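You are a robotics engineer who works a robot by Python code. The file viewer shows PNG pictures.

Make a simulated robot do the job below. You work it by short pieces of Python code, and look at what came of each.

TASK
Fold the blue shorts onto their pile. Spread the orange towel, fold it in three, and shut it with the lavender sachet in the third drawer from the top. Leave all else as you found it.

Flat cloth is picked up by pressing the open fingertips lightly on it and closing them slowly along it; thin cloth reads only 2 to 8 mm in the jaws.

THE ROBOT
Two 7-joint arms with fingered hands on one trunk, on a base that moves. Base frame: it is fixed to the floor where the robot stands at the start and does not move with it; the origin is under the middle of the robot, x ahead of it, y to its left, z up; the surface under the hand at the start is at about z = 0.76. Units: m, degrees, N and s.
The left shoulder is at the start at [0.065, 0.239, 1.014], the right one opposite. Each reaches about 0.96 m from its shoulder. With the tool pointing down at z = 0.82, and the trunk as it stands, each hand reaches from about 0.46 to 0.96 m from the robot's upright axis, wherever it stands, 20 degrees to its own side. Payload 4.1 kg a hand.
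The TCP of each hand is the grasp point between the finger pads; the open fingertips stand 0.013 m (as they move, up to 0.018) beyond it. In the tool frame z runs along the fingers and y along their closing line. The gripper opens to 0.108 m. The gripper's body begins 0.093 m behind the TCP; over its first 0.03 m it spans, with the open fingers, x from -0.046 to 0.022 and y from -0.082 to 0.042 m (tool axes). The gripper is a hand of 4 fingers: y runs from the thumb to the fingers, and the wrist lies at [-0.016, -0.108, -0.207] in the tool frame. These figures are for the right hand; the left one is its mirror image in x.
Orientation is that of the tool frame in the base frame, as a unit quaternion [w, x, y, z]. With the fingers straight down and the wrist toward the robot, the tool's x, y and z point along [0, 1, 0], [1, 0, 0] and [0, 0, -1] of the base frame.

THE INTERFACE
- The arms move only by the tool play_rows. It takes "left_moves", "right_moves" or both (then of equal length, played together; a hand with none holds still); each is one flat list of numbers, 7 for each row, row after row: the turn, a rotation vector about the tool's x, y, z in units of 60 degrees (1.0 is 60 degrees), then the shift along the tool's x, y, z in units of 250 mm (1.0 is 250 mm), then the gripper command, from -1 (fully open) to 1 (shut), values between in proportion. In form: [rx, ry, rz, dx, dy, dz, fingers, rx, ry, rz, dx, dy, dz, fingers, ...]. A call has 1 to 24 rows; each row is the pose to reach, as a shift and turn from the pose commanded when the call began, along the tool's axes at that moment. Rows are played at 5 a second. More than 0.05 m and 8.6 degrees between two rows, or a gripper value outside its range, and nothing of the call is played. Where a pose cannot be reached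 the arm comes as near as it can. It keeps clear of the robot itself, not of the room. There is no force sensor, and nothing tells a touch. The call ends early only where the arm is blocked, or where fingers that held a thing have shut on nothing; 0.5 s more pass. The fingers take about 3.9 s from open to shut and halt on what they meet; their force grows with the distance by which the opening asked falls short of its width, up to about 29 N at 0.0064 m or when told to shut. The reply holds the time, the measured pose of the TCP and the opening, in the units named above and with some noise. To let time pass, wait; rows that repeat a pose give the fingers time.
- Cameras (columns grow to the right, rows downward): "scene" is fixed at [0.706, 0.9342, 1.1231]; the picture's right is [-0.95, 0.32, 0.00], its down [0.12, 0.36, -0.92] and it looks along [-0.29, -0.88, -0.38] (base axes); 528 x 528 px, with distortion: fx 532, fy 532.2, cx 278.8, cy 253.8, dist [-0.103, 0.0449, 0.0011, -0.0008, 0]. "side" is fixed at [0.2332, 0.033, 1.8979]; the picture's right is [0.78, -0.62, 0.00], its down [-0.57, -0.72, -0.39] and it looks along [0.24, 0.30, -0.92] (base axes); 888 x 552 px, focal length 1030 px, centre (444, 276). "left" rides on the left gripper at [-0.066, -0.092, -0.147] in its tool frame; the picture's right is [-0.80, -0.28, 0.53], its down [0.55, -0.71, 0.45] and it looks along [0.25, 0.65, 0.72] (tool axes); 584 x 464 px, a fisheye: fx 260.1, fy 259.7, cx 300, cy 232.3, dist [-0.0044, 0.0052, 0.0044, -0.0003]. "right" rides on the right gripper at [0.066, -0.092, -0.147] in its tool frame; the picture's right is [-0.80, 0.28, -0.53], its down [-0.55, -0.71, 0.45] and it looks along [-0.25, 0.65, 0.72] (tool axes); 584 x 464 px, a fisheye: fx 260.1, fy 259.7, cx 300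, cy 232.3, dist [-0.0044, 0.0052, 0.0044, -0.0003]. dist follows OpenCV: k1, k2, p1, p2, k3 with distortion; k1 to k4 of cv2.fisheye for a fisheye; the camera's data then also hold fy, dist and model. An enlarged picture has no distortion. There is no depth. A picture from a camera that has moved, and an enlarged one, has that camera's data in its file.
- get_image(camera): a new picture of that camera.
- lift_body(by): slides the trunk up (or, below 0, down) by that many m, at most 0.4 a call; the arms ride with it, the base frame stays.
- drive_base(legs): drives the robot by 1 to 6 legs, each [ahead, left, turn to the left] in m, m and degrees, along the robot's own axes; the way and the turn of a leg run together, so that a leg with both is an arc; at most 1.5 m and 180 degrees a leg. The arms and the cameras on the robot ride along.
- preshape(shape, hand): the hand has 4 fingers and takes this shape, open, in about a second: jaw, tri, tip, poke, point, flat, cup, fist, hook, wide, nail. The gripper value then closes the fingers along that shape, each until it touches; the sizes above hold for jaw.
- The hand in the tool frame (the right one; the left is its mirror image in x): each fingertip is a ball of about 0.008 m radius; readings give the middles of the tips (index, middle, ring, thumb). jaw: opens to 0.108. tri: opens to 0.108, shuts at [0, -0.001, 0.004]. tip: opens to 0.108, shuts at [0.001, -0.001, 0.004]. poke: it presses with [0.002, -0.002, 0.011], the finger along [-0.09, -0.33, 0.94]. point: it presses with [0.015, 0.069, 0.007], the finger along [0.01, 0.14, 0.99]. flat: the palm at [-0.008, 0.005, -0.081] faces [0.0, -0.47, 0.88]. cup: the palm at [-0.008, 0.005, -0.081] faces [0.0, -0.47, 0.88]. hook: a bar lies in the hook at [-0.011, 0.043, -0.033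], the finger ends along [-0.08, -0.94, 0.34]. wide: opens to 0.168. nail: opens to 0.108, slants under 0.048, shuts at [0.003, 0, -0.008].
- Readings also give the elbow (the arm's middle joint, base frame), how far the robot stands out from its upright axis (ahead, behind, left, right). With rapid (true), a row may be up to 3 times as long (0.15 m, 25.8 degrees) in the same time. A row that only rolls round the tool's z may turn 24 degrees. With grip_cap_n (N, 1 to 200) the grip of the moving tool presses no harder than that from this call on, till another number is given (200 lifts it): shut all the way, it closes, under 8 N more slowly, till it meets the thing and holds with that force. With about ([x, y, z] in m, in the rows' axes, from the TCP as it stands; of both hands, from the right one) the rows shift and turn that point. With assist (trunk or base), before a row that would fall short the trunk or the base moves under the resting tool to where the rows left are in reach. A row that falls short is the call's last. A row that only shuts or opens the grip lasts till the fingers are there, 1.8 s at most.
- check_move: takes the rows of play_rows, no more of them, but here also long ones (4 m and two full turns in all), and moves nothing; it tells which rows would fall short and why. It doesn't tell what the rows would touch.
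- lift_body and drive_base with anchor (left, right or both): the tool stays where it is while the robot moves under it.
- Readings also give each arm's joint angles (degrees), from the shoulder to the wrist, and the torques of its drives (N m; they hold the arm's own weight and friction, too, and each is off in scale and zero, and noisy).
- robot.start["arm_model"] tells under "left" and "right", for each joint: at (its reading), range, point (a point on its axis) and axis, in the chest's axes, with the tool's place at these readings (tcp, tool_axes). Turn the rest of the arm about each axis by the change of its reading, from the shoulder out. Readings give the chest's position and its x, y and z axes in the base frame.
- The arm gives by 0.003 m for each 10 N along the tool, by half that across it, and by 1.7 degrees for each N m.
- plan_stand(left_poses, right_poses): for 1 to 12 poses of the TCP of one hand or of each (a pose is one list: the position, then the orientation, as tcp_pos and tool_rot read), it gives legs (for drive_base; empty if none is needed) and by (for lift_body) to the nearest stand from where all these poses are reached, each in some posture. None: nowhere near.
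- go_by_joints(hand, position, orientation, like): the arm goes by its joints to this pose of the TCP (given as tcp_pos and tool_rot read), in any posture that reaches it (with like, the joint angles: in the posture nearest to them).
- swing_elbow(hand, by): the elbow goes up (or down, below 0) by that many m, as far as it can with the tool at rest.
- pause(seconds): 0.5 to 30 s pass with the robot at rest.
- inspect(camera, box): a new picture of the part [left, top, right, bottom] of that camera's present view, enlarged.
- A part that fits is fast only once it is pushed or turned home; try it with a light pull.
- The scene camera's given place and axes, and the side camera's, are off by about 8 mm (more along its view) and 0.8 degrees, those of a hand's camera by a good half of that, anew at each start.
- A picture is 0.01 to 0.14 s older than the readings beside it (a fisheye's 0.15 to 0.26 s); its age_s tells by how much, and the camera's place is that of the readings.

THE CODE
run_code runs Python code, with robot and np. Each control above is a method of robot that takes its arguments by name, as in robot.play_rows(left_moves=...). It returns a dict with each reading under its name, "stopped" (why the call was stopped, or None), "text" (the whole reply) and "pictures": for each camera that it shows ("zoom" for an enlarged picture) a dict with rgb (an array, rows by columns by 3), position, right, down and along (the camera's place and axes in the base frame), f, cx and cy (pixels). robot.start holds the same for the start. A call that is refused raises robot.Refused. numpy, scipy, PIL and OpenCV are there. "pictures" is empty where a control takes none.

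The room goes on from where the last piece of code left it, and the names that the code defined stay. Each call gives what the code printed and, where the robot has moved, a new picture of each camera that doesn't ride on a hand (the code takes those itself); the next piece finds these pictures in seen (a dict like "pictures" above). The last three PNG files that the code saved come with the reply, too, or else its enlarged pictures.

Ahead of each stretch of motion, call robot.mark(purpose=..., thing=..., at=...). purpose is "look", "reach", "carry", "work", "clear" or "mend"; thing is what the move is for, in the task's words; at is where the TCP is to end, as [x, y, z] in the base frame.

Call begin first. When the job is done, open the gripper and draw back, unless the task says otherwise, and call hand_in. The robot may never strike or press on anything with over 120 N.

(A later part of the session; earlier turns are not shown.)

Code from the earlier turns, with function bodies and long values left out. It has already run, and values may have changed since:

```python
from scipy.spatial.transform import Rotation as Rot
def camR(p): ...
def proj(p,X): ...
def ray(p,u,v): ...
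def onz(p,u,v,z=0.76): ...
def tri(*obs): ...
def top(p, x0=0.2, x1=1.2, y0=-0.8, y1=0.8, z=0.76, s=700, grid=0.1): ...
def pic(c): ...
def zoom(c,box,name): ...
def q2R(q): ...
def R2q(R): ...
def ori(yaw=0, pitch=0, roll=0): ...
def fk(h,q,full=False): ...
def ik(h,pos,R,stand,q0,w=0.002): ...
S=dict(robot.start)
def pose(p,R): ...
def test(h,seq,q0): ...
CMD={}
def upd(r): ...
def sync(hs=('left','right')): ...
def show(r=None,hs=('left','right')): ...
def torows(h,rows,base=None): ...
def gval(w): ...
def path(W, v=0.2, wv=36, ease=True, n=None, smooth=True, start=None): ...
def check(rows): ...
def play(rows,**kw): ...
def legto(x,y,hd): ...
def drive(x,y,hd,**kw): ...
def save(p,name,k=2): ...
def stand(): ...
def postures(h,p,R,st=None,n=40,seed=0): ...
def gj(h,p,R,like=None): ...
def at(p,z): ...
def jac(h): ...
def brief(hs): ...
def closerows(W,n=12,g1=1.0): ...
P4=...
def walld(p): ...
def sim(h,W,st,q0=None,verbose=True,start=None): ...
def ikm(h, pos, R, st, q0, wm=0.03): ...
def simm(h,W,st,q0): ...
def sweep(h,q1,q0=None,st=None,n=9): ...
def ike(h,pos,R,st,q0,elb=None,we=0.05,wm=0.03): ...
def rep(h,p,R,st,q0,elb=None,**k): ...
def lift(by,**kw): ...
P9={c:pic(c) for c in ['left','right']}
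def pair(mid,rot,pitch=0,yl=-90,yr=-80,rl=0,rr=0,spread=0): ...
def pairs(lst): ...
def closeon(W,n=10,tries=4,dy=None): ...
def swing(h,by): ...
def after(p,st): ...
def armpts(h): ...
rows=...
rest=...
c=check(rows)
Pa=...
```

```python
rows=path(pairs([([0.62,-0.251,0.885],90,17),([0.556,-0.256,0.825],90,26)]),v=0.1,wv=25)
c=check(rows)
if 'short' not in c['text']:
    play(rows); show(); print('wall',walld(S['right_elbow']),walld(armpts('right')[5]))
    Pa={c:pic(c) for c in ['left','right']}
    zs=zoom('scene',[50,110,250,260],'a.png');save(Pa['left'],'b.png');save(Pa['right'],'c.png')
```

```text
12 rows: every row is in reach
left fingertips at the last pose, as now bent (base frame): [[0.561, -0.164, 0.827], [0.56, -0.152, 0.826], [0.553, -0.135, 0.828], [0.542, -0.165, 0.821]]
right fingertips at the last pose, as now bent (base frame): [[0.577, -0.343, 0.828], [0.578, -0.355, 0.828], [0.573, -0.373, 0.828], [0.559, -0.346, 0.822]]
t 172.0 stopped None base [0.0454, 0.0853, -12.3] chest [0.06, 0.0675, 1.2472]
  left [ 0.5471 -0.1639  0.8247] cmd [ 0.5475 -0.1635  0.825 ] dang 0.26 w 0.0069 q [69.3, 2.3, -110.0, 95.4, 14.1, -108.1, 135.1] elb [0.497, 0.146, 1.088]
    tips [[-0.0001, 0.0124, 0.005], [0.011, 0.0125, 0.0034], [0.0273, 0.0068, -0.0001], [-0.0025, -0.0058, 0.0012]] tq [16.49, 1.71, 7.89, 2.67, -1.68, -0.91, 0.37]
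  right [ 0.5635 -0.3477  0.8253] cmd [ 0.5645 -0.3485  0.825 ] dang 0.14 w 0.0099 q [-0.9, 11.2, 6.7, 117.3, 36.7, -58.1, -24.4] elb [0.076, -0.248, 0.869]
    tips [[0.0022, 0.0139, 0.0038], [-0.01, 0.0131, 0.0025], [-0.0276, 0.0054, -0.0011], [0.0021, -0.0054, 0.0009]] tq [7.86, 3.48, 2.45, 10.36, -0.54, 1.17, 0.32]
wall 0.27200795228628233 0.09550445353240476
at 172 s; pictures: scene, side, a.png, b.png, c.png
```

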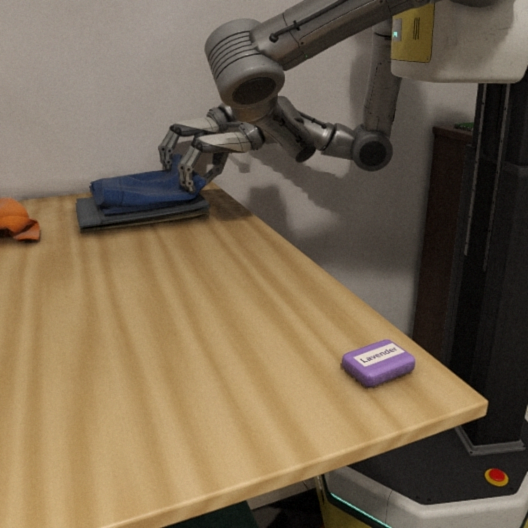

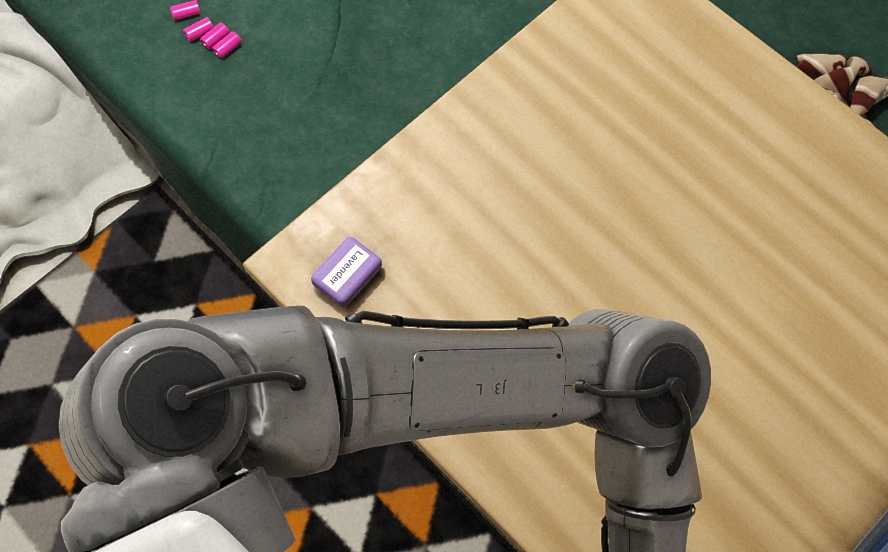

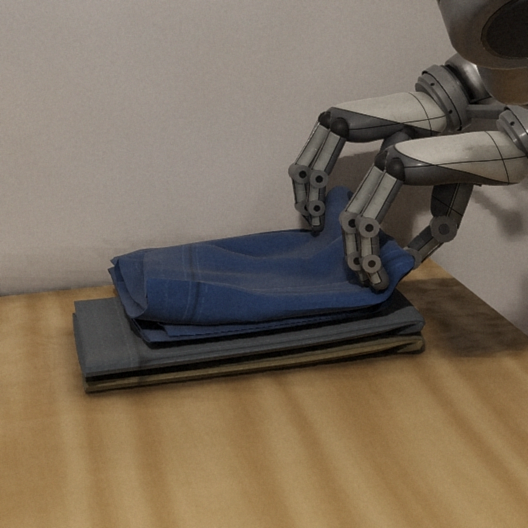

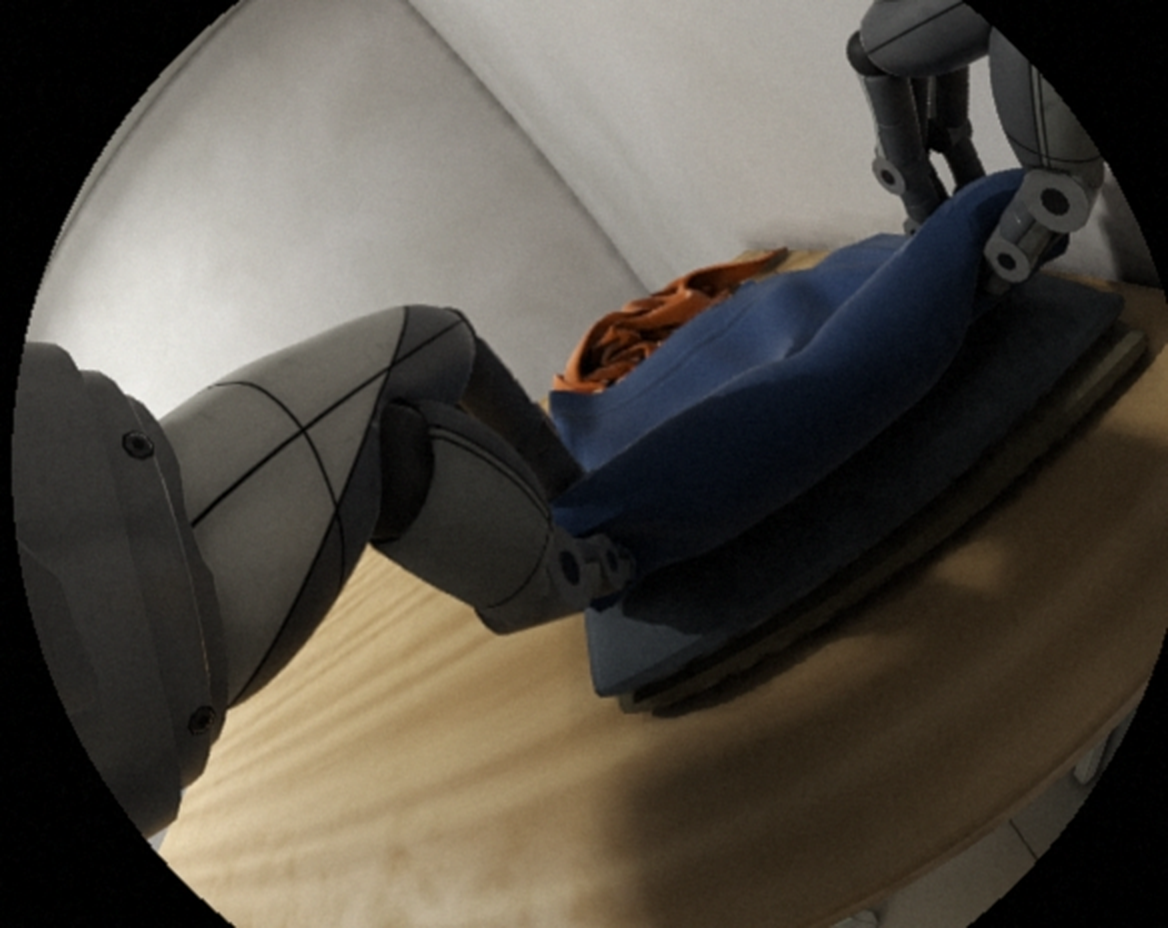

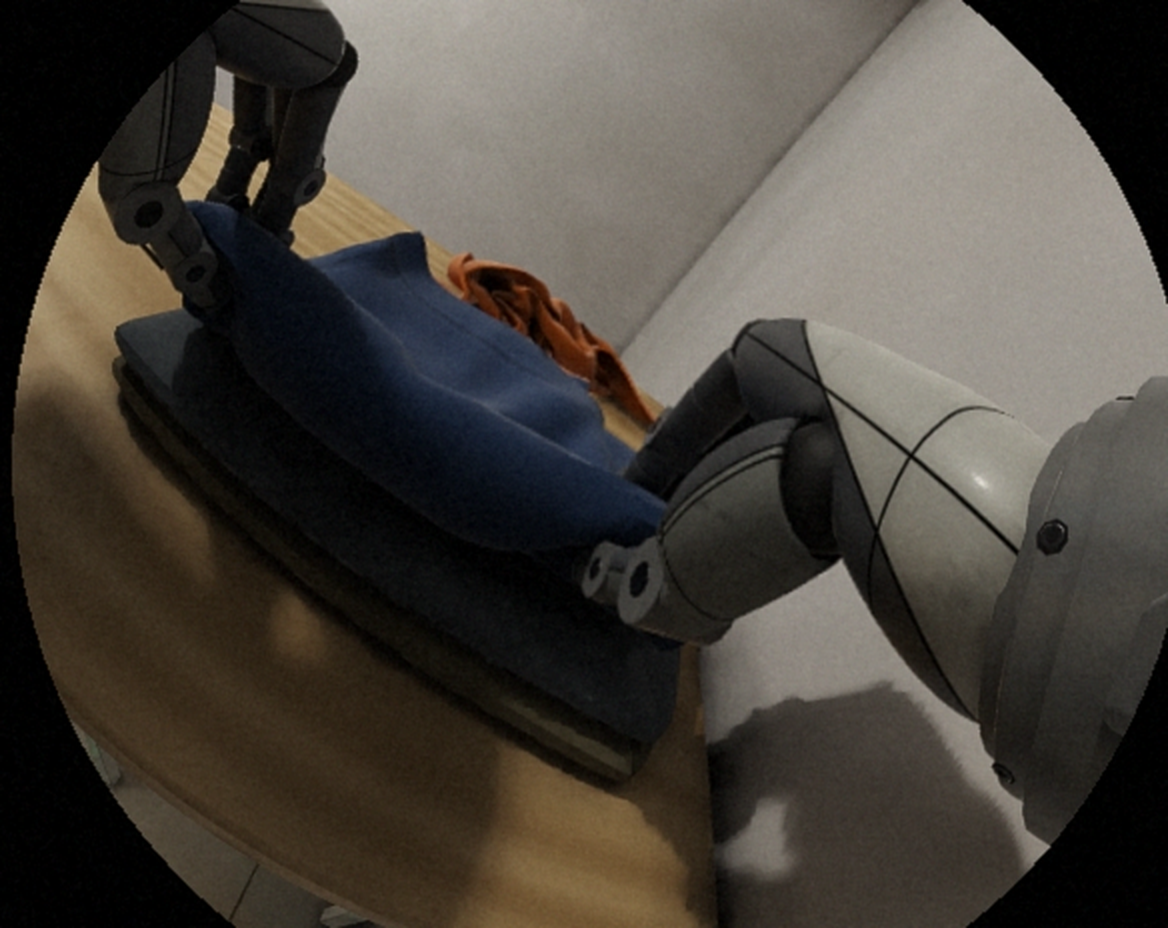

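```python
robot.mark(purpose='clear',thing='folded blue shorts',at=[0.54,-0.31,0.96])
g7=gval(0.075)
rows={h:[(CMD[h][0]+np.array([-0.0012*i,0,-0.0003*i]),CMD[h][1],1+(g7-1)*min(1,(i+1)/12)) for i in range(13)] for h in CMD}
st={h:rows[h][-1] for h in rows}
r2=path({'left':[(st['left'][0]+[-0.012,0,0.025],ori(0,20),g7),(st['left'][0]+[0.0,0.03,0.09],ori(-5,5),g7),(np.array([0.58,-0.04,0.98]),ori(-15,0),g7)],
         'right':[(st['right'][0]+[-0.012,0,0.025],ori(10,20),g7),(st['right'][0]+[0.0,0.015,0.09],ori(5,5),g7),(np.array([0.60,-0.30,0.98]),ori(0,0),g7)]},v=0.15,start=st)
for h in rows: rows[h]+=r2[h]
c=check(rows)
if 'short' not in c['text']:
    play(rows); show(); print('wall',walld(S['right_elbow']),walld(armpts('right')[5]))
    Pb={c:pic(c) for c in ['left','right']}
    zs=zoom('scene',[50,110,250,260],'a.png');save(Pb['left'],'b.png');save(Pb['right'],'c.png')
```

```text
23 rows: every row is in reach
left fingertips at the last pose, as now bent (base frame): [[0.592, -0.044, 0.976], [0.595, -0.033, 0.976], [0.594, -0.015, 0.98], [0.573, -0.04, 0.979]]
right fingertips at the last pose, as now bent (base frame): [[0.613, -0.297, 0.976], [0.612, -0.309, 0.977], [0.605, -0.326, 0.981], [0.594, -0.297, 0.979]]
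t 177.8 stopped None base [0.0454, 0.0853, -12.3] chest [0.0611, 0.0686, 1.2465]
  left [ 0.5798 -0.0402  0.9794] cmd [ 0.58 -0.04  0.98] dang 0.28 w 0.0763 q [75.0, 37.9, -84.9, 130.5, 37.2, -92.7, 106.9] elb [0.562, 0.345, 1.201]
    tips [[-0.0089, 0.0448, 0.0045], [0.0104, 0.0455, 0.0042], [0.0283, 0.0464, 0.0004], [0.005, -0.0452, 0.0032]] tq [17.7, 8.43, 8.96, 2.17, -1.95, -0.2, 0.4]
  right [ 0.5993 -0.299   0.9803] cmd [ 0.6  -0.3   0.98] dang 0.23 w 0.0764 q [27.7, 15.2, -3.8, 122.1, 18.5, -108.1, 10.3] elb [0.262, -0.289, 0.931]
    tips [[0.009, 0.0445, 0.0037], [-0.0095, 0.0451, 0.0031], [-0.0282, 0.0445, -0.0001], [-0.0052, -0.0456, 0.0034]] tq [15.24, 4.23, 3.07, 7.16, -0.75, 1.05, 0.14]
wall 0.21091451292246524 0.16604512769102997
at 178 s; pictures: scene, side, a.png, b.png, c.png
```

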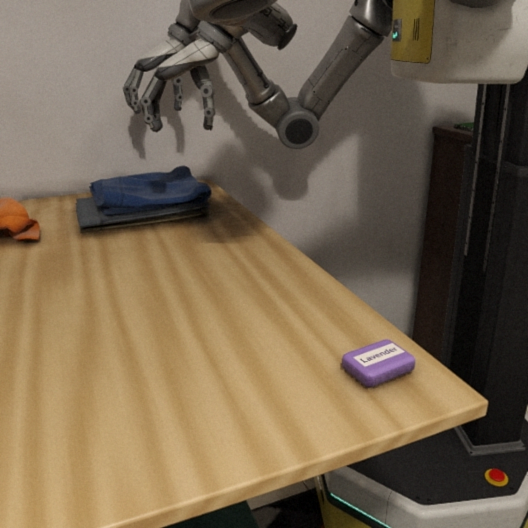

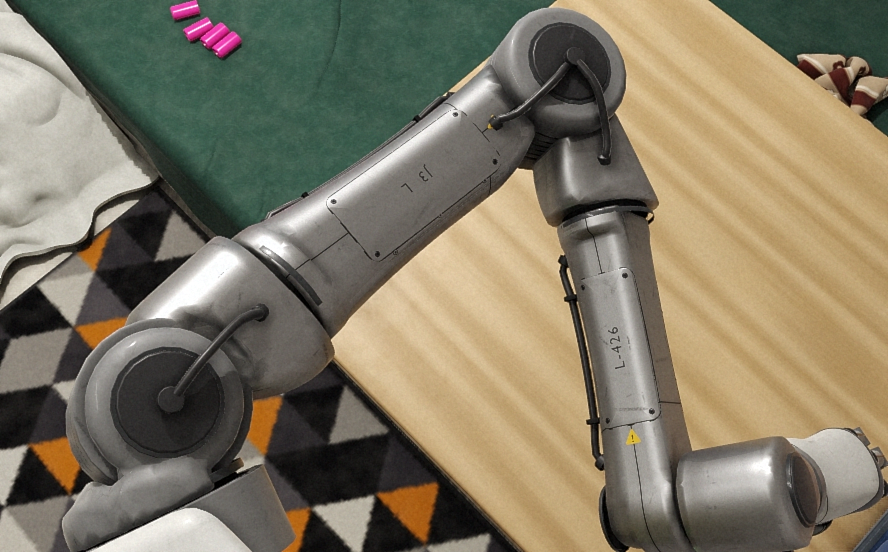

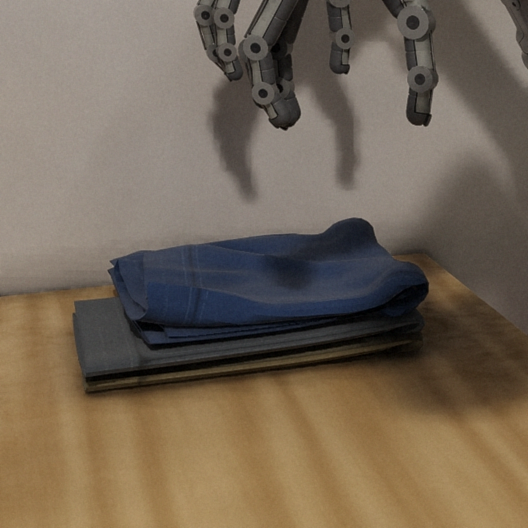

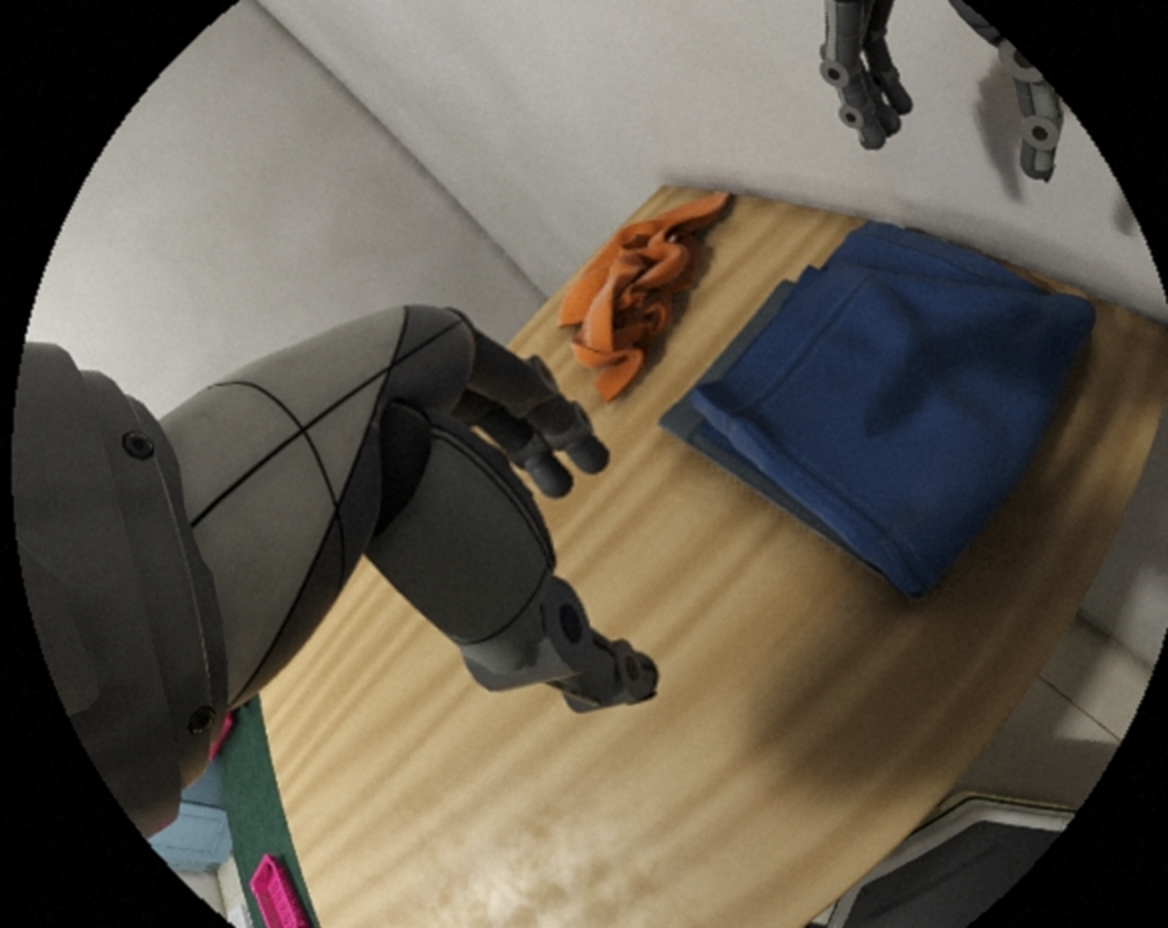

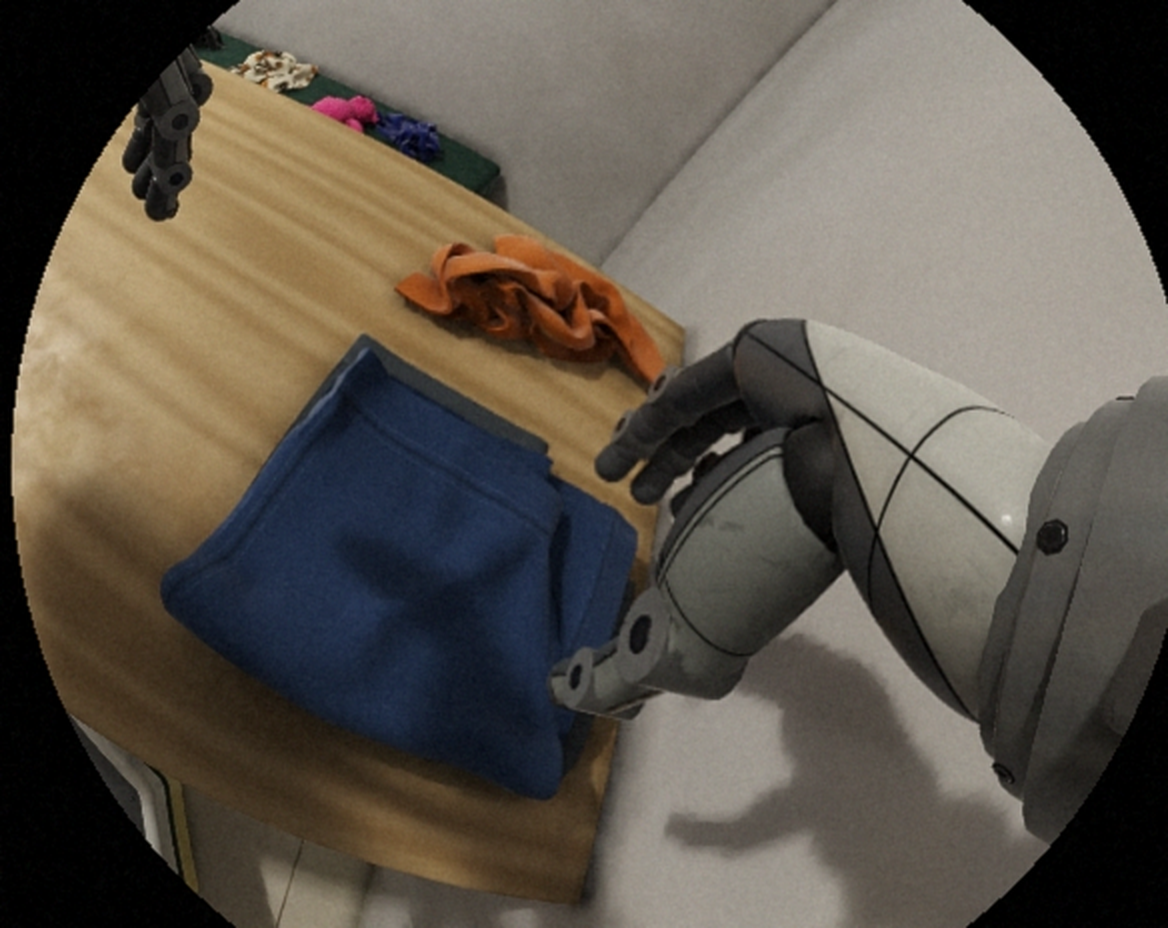

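```python
ta=zoom('left',[265,90,385,210],'a.png');tb=zoom('right',[190,85,345,225],'b.png');top(Pb['right'],x0=0.45,x1=1.2,y0=-0.5,y1=0.0,z=0.78,s=1300,grid=0.05).save('c.png')
```

```text
at 178 s; pictures: a.png, b.png, c.png
```

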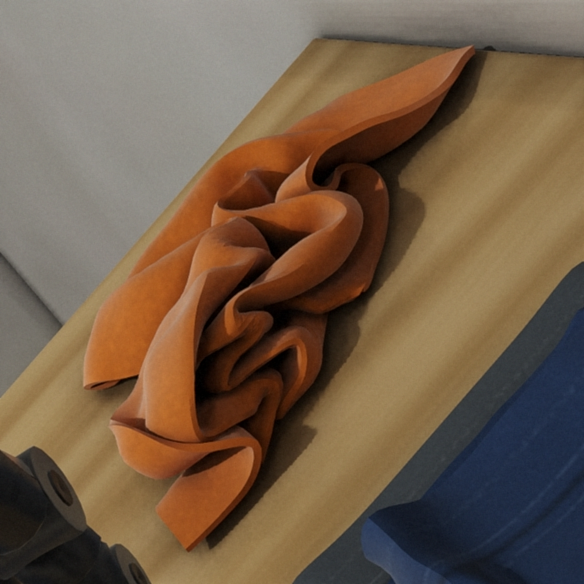

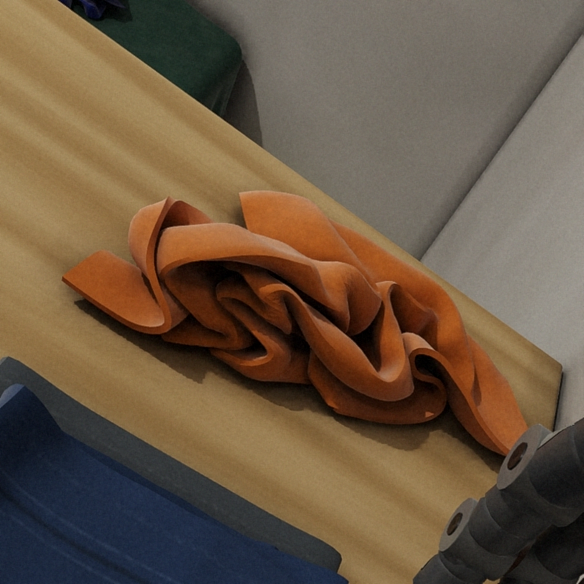

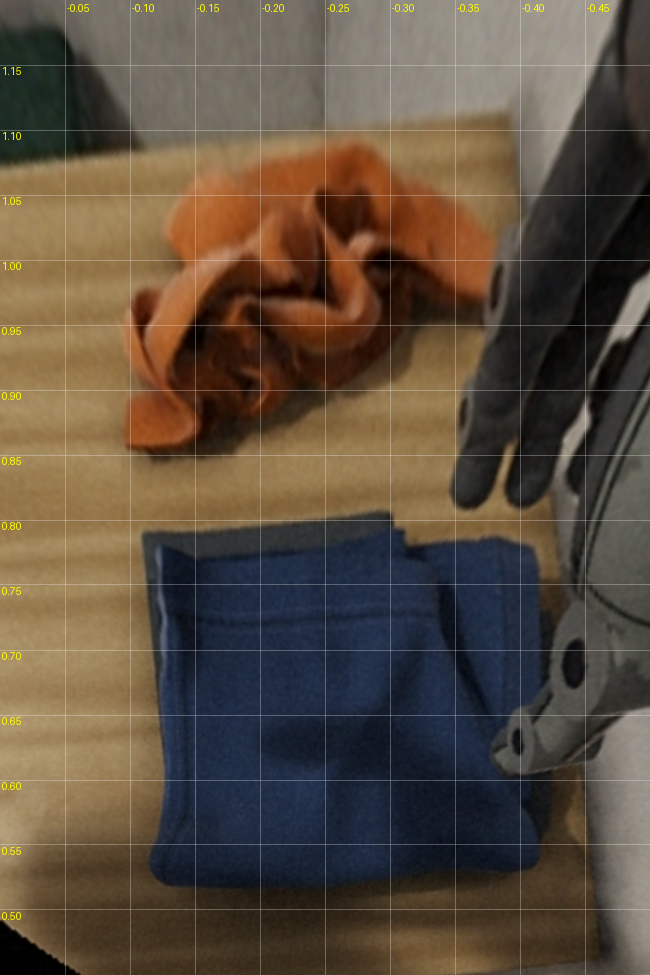

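```python
for n,a,b in [('C1',(188,550),(63,280)),('C1b',(157,512),(103,250)),('curl',(255,452),(163,330)),('sharp',(110,425),(167,198)),('C3',(84,388),(240,193)),('C2',(472,48),(505,455))]:
    print(n,tri((ta,)+a,(tb,)+b))
print(onz(ta,472,48,0.765))
top(P4['right'] if False else Pb['left'],x0=0.78,x1=1.1,y0=-0.25,y1=0.0,z=0.772,s=2400,grid=0.025).save('a.png')
top(P9['right'],x0=0.78,x1=1.1,y0=-0.25,y1=0.0,z=0.772,s=2400,grid=0.025).save('b.png')
zoom('scene',[0,180,70,260],'c.png')
for st in [(0.045,0.085,-12,1.05),(0.09,0.1,-12,1.05),(0.10,0.12,-15,1.12),(0.11,0.10,-20,1.2)]:
    print(st)
    for yaw in [-45,-20]: rep('left',[0.865,-0.105,0.775],ori(yaw),st,S['left_joint angles'])
```

```text
C1 (array([ 0.87190635, -0.09290901,  0.76616815]), [0.0018959755624511695, 0.0018959755624512265])
C1b (array([ 0.90561761, -0.0960891 ,  0.7708624 ]), [0.001228547530854231, 0.0012285475308541304])
curl (array([ 0.87772354, -0.1508464 ,  0.77443266]), [0.0019263557004398904, 0.0019263557004399552])
sharp (array([ 0.93173905, -0.11078296,  0.81007485]), [0.002274483620621091, 0.0022744836206210974])
C3 (array([ 1.04535297, -0.1219868 ,  0.76555716]), [0.0013915279933518112, 0.0013915279933515816])
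C2 (array([ 0.91560931, -0.35721915,  0.82171459]), [0.0009407211607909776, 0.0009407211607908093])
[ 0.99955655 -0.40942521  0.765     ]
(0.045, 0.085, -12, 1.05)
  l [ 0.86 -0.1   0.78] q [ 80.  20. -76.  54.  71. -48.  23.] marg 43 err 0.0 elb [0.56 0.23 1.  ] wr [ 0.8  -0.02  0.98] wall 0.69 0.42
  l [ 0.86 -0.1   0.78] q [ 83.  19. -85.  58.  58. -55.  61.] marg 42 err 0.0 elb [0.56 0.22 1.02] wr [ 0.77 -0.05  0.98] wall 0.68 0.39
(0.09, 0.1, -12, 1.05)
  l [ 0.86 -0.1   0.78] q [ 80.  23. -79.  68.  64. -49.  36.] marg 46 err 0.0 elb [0.61 0.27 1.01] wr [ 0.8  -0.02  0.98] wall 0.73 0.42
  l [ 0.86 -0.1   0.78] q [ 83.  21. -85.  69.  53. -59.  70.] marg 44 err 0.0 elb [0.61 0.25 1.02] wr [ 0.77 -0.05  0.98] wall 0.71 0.39
(0.1, 0.12, -15, 1.12)
  l [ 0.86 -0.1   0.78] q [ 76.  23. -85.  67.  59. -43.  43.] marg 46 err 0.0 elb [0.62 0.27 1.05] wr [ 0.8  -0.02  0.98] wall 0.73 0.42
  l [ 0.86 -0.1   0.78] q [ 77.  20. -89.  67.  47. -56.  76.] marg 43 err 0.0 elb [0.62 0.25 1.05] wr [ 0.77 -0.05  0.98] wall 0.71 0.39
(0.11, 0.1, -20, 1.2)
  l [ 0.86 -0.1   0.78] q [ 69.  31. -91.  72.  48. -36.  54.] marg 54 err 0.0 elb [0.65 0.27 1.09] wr [ 0.8  -0.02  0.98] wall 0.72 0.42
  l [ 0.86 -0.1   0.78] q [ 68.  27. -90.  72.  38. -53.  83.] marg 50 err 0.0 elb [0.64 0.25 1.08] wr [ 0.77 -0.05  0.98] wall 0.7 0.39
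at 178 s; pictures: a.png, b.png, c.png
```

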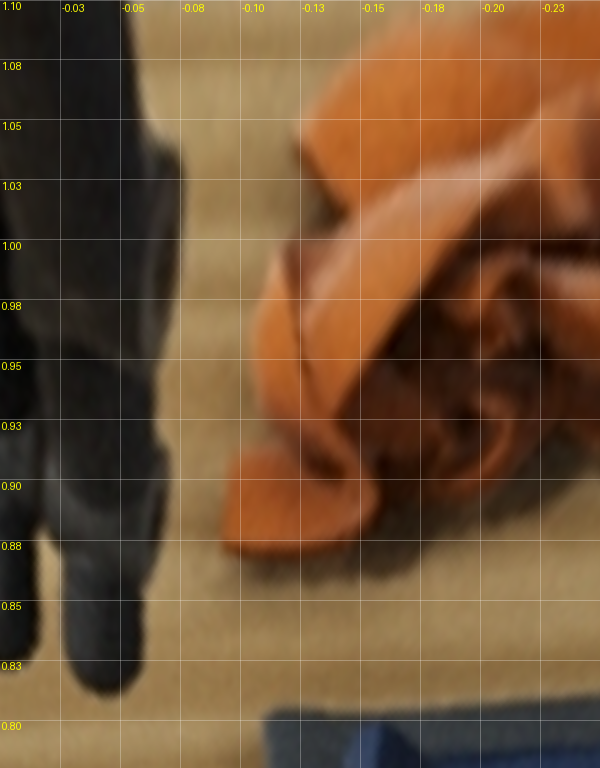

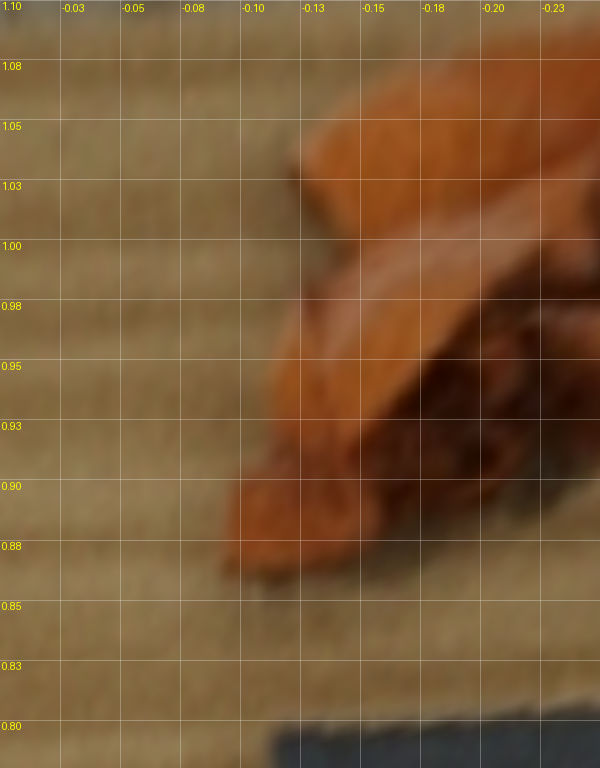

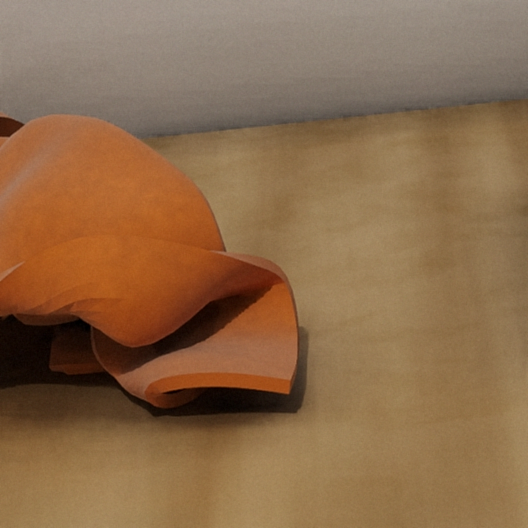

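```python
robot.mark(purpose='reach',thing='orange towel, free corner',at=[0.876,-0.101,0.775])
drive(0.13,0.065,-12)
g8=gval(0.042)
rows=path({'left':[([0.82,-0.08,0.90],ori(-38,2),g8),([0.872,-0.098,0.83],ori(-45,3),g8)]},v=0.16)
c=check(rows); check(path({'left':[([0.82,-0.08,0.90],ori(-38,2),g8),([0.876,-0.101,0.775],ori(-45,3),g8),([0.87,-0.05,1.0],ori(-45),g8),([0.85,0.08,1.38],ori(-45),g8)]}))
if 'short' not in c['text']:
    play(rows); show()
    Pc={c:pic(c) for c in ['left','right']}
    ta2=zoom('left',[230,170,410,350],'a.png');top(Pc['left'],x0=0.78,x1=1.1,y0=-0.25,y1=0.0,z=0.77,s=2400,grid=0.025).save('b.png')
```

```text
11 rows: every row is in reach
left fingertips at the last pose, as now bent (base frame): [[0.897, -0.137, 0.829], [0.91, -0.123, 0.829], [0.924, -0.111, 0.833], [0.843, -0.063, 0.826]]
28 rows: every row is in reach
left fingertips at the last pose, as now bent (base frame): [[0.874, 0.042, 1.377], [0.888, 0.055, 1.377], [0.901, 0.068, 1.381], [0.821, 0.116, 1.378]]
t 182.4 stopped None base [0.1348, 0.0663, -11.6] chest [0.1468, 0.0491, 1.2459]
  left [ 0.8719 -0.0982  0.8312] cmd [ 0.872 -0.098  0.83 ] dang 0.15 w 0.0414 q [69.7, 30.5, -91.2, 79.0, 41.2, -34.6, 57.7] elb [0.637, 0.295, 1.147]
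    tips [[-0.0095, 0.0287, 0.0044], [0.0099, 0.0279, 0.0045], [0.0278, 0.0297, 0.0006], [0.0026, -0.0281, 0.0027]] tq [21.26, 9.57, 9.25, 1.58, -1.43, 0.62, 0.31]
  right [ 0.6862 -0.3158  0.9804] cmd [ 0.6867 -0.3155  0.9804] dang 0.0 w 0.0764 q [27.7, 15.2, -3.7, 122.2, 18.5, -108.3, 10.3] elb [0.349, -0.308, 0.931]
    tips [[0.009, 0.0445, 0.0037], [-0.0095, 0.0451, 0.0031], [-0.0282, 0.0445, -0.0001], [-0.0052, -0.0456, 0.0034]] tq [15.14, 4.05, 3.49, 6.56, -0.68, 0.99, 0.23]
at 182 s; pictures: scene, side, a.png, b.png
```

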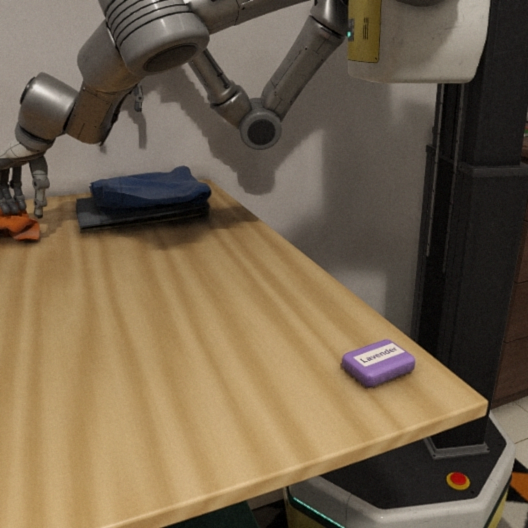

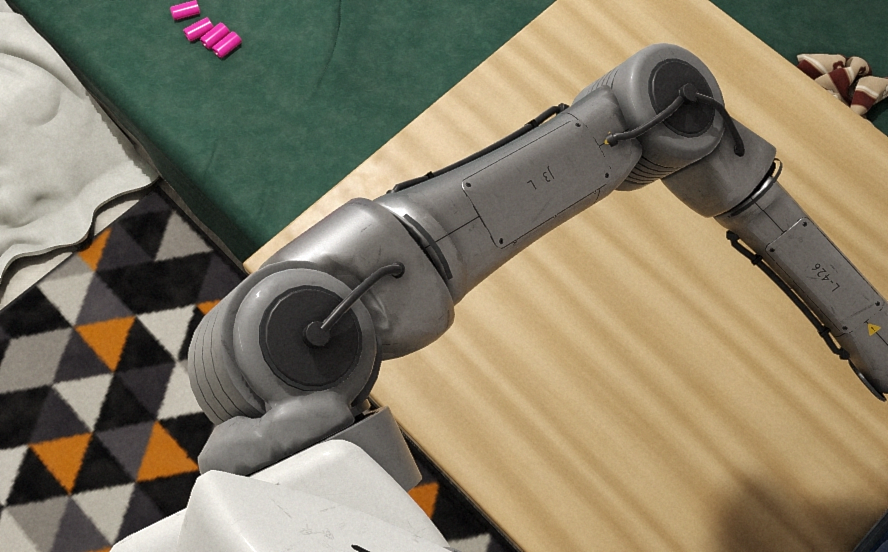

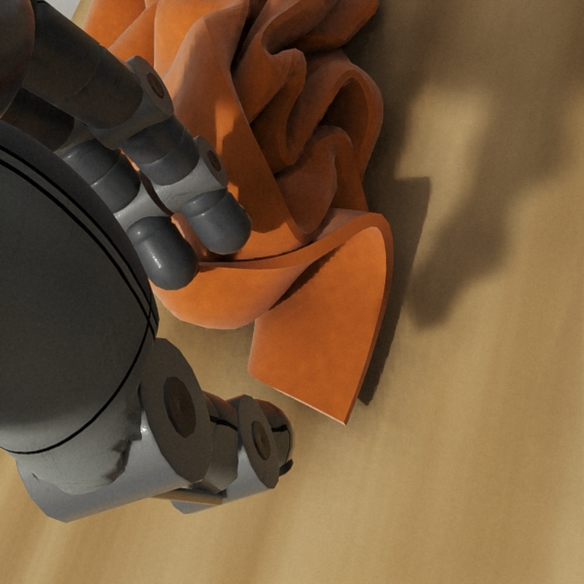

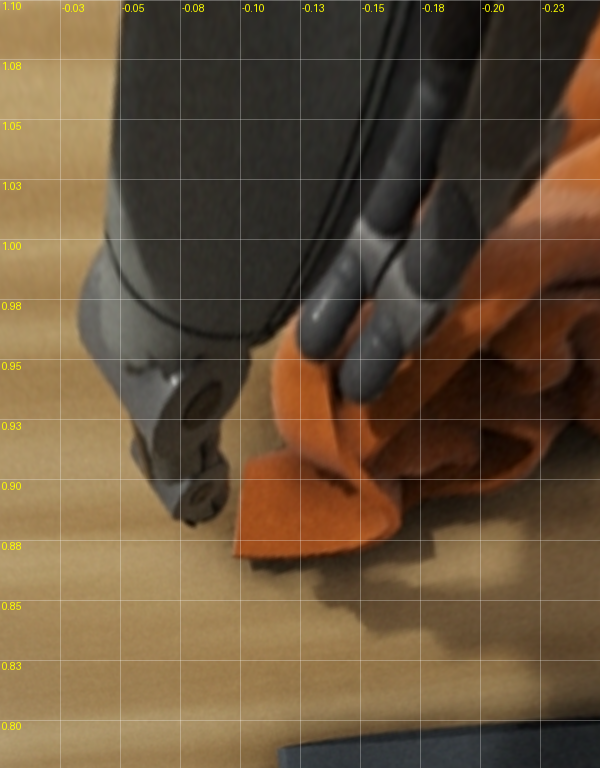

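```python
C1=np.array([0.873,-0.107,0.7745])
rows=path({'left':[([0.864,-0.099,0.795],ori(-45,3),g8),(C1,ori(-45,3),g8)]},v=0.07)
play(rows); brief(['left']); zoom('left',[230,190,410,370],'a.png')
robot.mark(purpose='work',thing='orange towel: pinch its corner',at=C1.tolist())
closeon({'left':(C1,ori(-45,3))},n=11); brief(['left']); zoom('left',[230,190,410,370],'b.png'); zoom('scene',[0,170,90,260],'c.png')
```

```text
l cmd [ 0.873  -0.107   0.7745] d [ 0.9 -1.2  5.2] ang [-0.4 -0.5  0.1] w 0.0413 tipz [4.1, 2.5, 0.3, 2.7] tipy [26.9, 26.1, 29.0, -28.1] tq [17.59, 8.55, 6.43, 1.26, -0.39, 0.11, 0.34]
l cmd [ 0.873  -0.107   0.7745] d [ 1.3 -0.2  3.2] ang [-0.2 -0.2  0.1] w 0.0 tipz [4.7, -1.2, 0.1, 2.1] tipy [5.0, -8.9, 0.5, 1.5] tq [19.42, 6.47, 7.14, 2.03, -0.58, 0.56, 0.3]
at 190 s; pictures: scene, side, a.png, b.png, c.png
```

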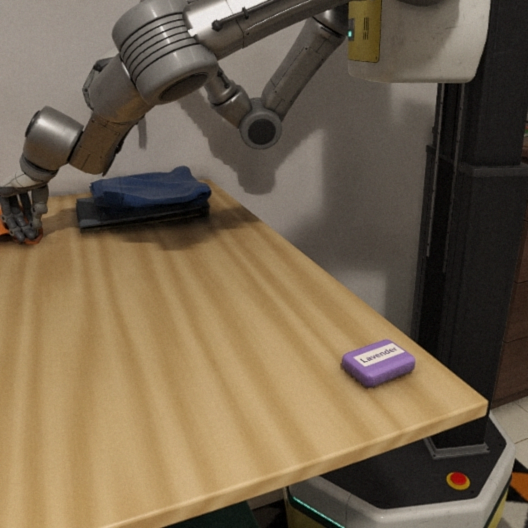

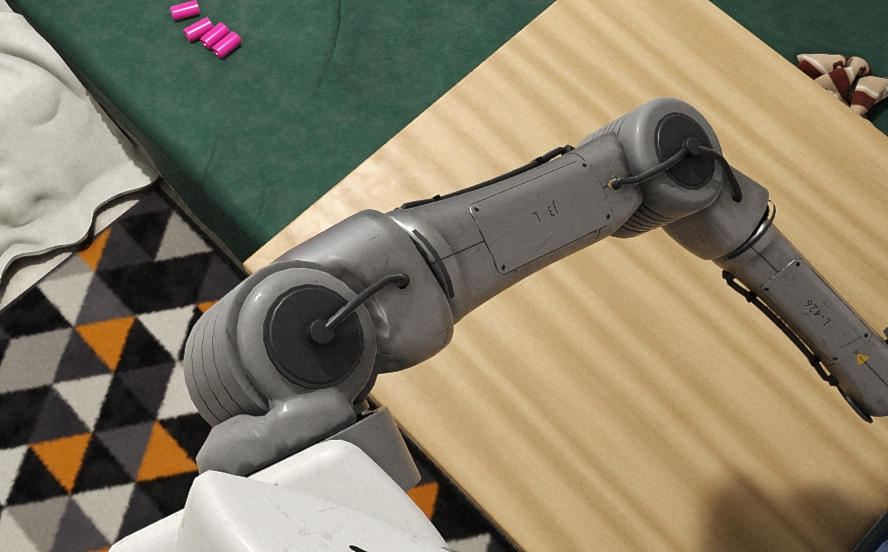

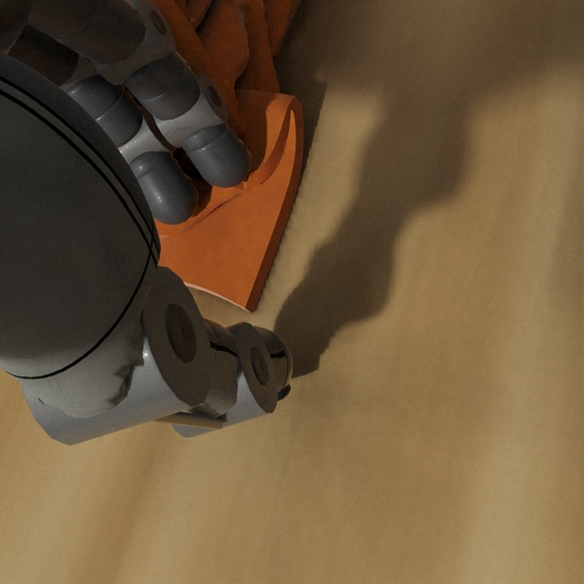

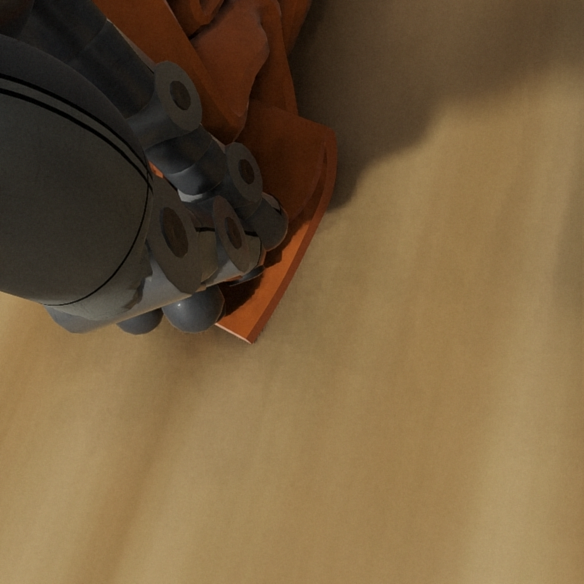

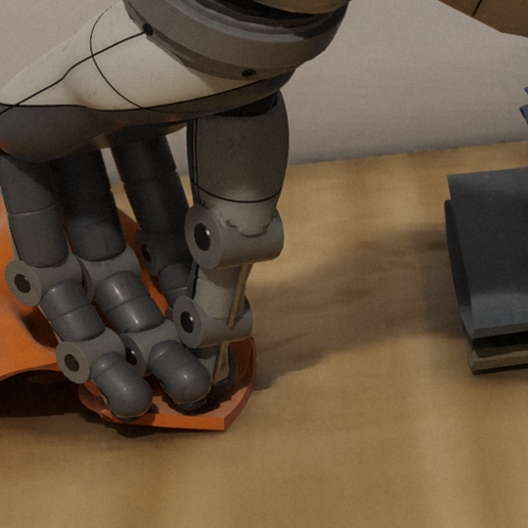

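```python
robot.mark(purpose='mend',thing='orange towel: pinch that missed',at=[0.866,-0.10,0.815])
g9=gval(0.05)
rows={'left':[(C1+np.array([-0.0007*i,0.0007*i,min(0.04,0.008*(i+1))]),ori(-45,3),1+(g9-1)*max(0,min(1,(i-1)/9))) for i in range(12)]}
play(rows); brief(['left'])
Pc={c:pic(c) for c in ['left','right']}
ta2=zoom('left',[230,170,410,350],'a.png');top(Pc['left'],x0=0.78,x1=1.1,y0=-0.25,y1=0.0,z=0.77,s=2400,grid=0.025).save('b.png'); zoom('scene',[0,170,90,260],'c.png')
```

```text
l cmd [ 0.8653 -0.0993  0.8145] d [-0.3  0.   1. ] ang [0.1 0.1 0.1] w 0.0463 tipz [3.9, 4.4, -0.5, 2.7] tipy [32.5, 32.5, 33.5, -33.3] tq [22.25, 9.59, 9.47, 1.11, -1.38, 0.61, 0.25]
at 194 s; pictures: scene, side, a.png, b.png, c.png
```

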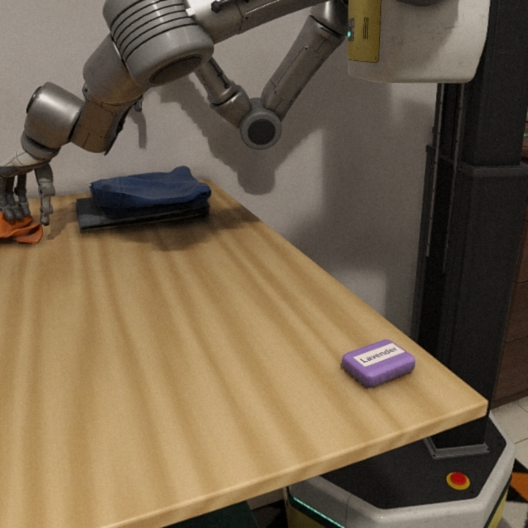

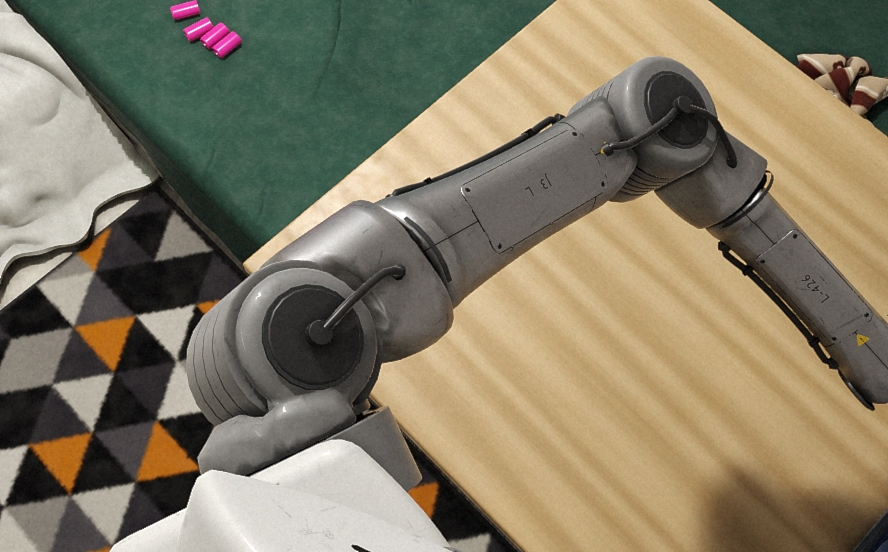

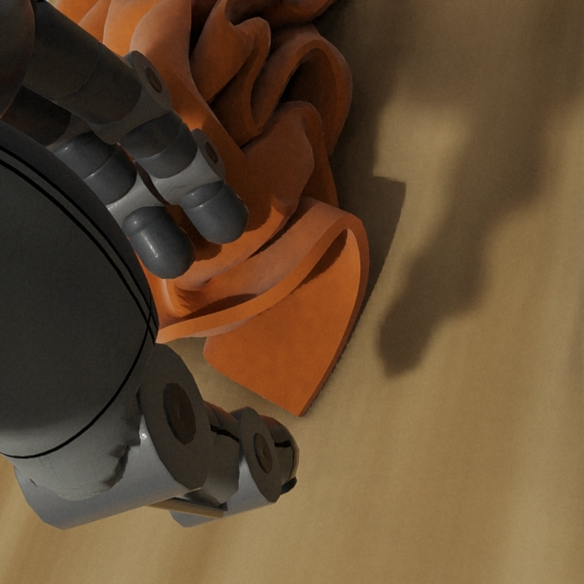

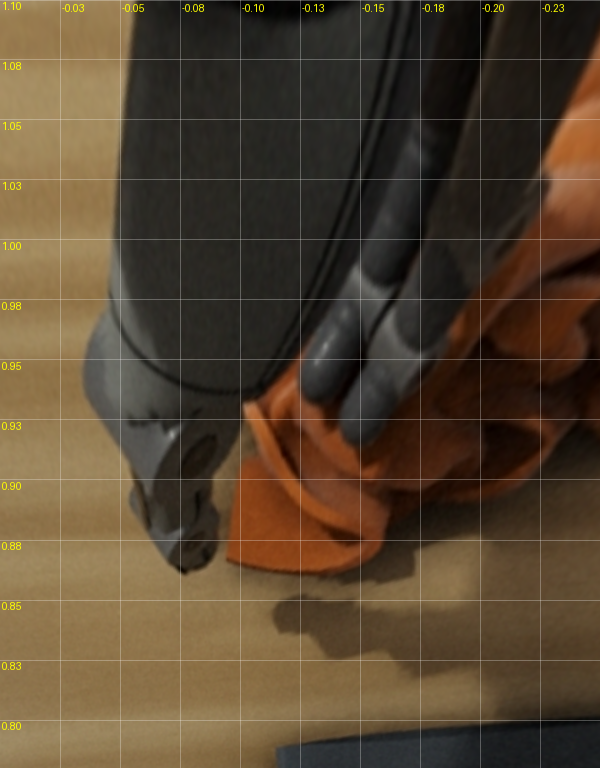

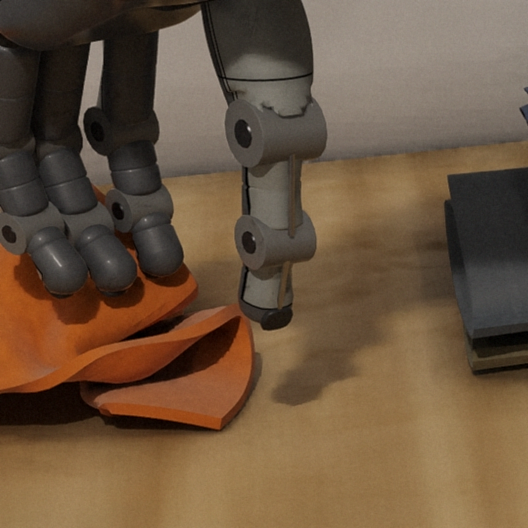

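```python
robot.mark(purpose='mend',thing='orange towel: slide the corner out of the heap',at=[0.83,-0.047,0.784])
Rd=ori(-45,-15)
rows=path({'left':[([0.848,-0.091,0.80],Rd,g9),([0.8575,-0.1005,0.788],Rd,g9),([0.8575,-0.1005,0.7835],Rd,g9)]},v=0.05,wv=25)
play(rows); brief(['left']); zoom('left',[230,190,410,370],'a.png'); zoom('scene',[0,170,90,260],'c.png')
```

```text
l cmd [ 0.8575 -0.1005  0.7835] d [-1.7 -0.3  2.4] ang [0.1 0.2 0.1] w 0.0484 tipz [3.9, 4.4, -0.5, 2.7] tipy [32.5, 32.5, 33.5, -33.3] tq [21.49, 9.34, 6.64, 1.22, -0.96, 0.53, 0.36]
at 196 s; pictures: scene, side, a.png, c.png
```

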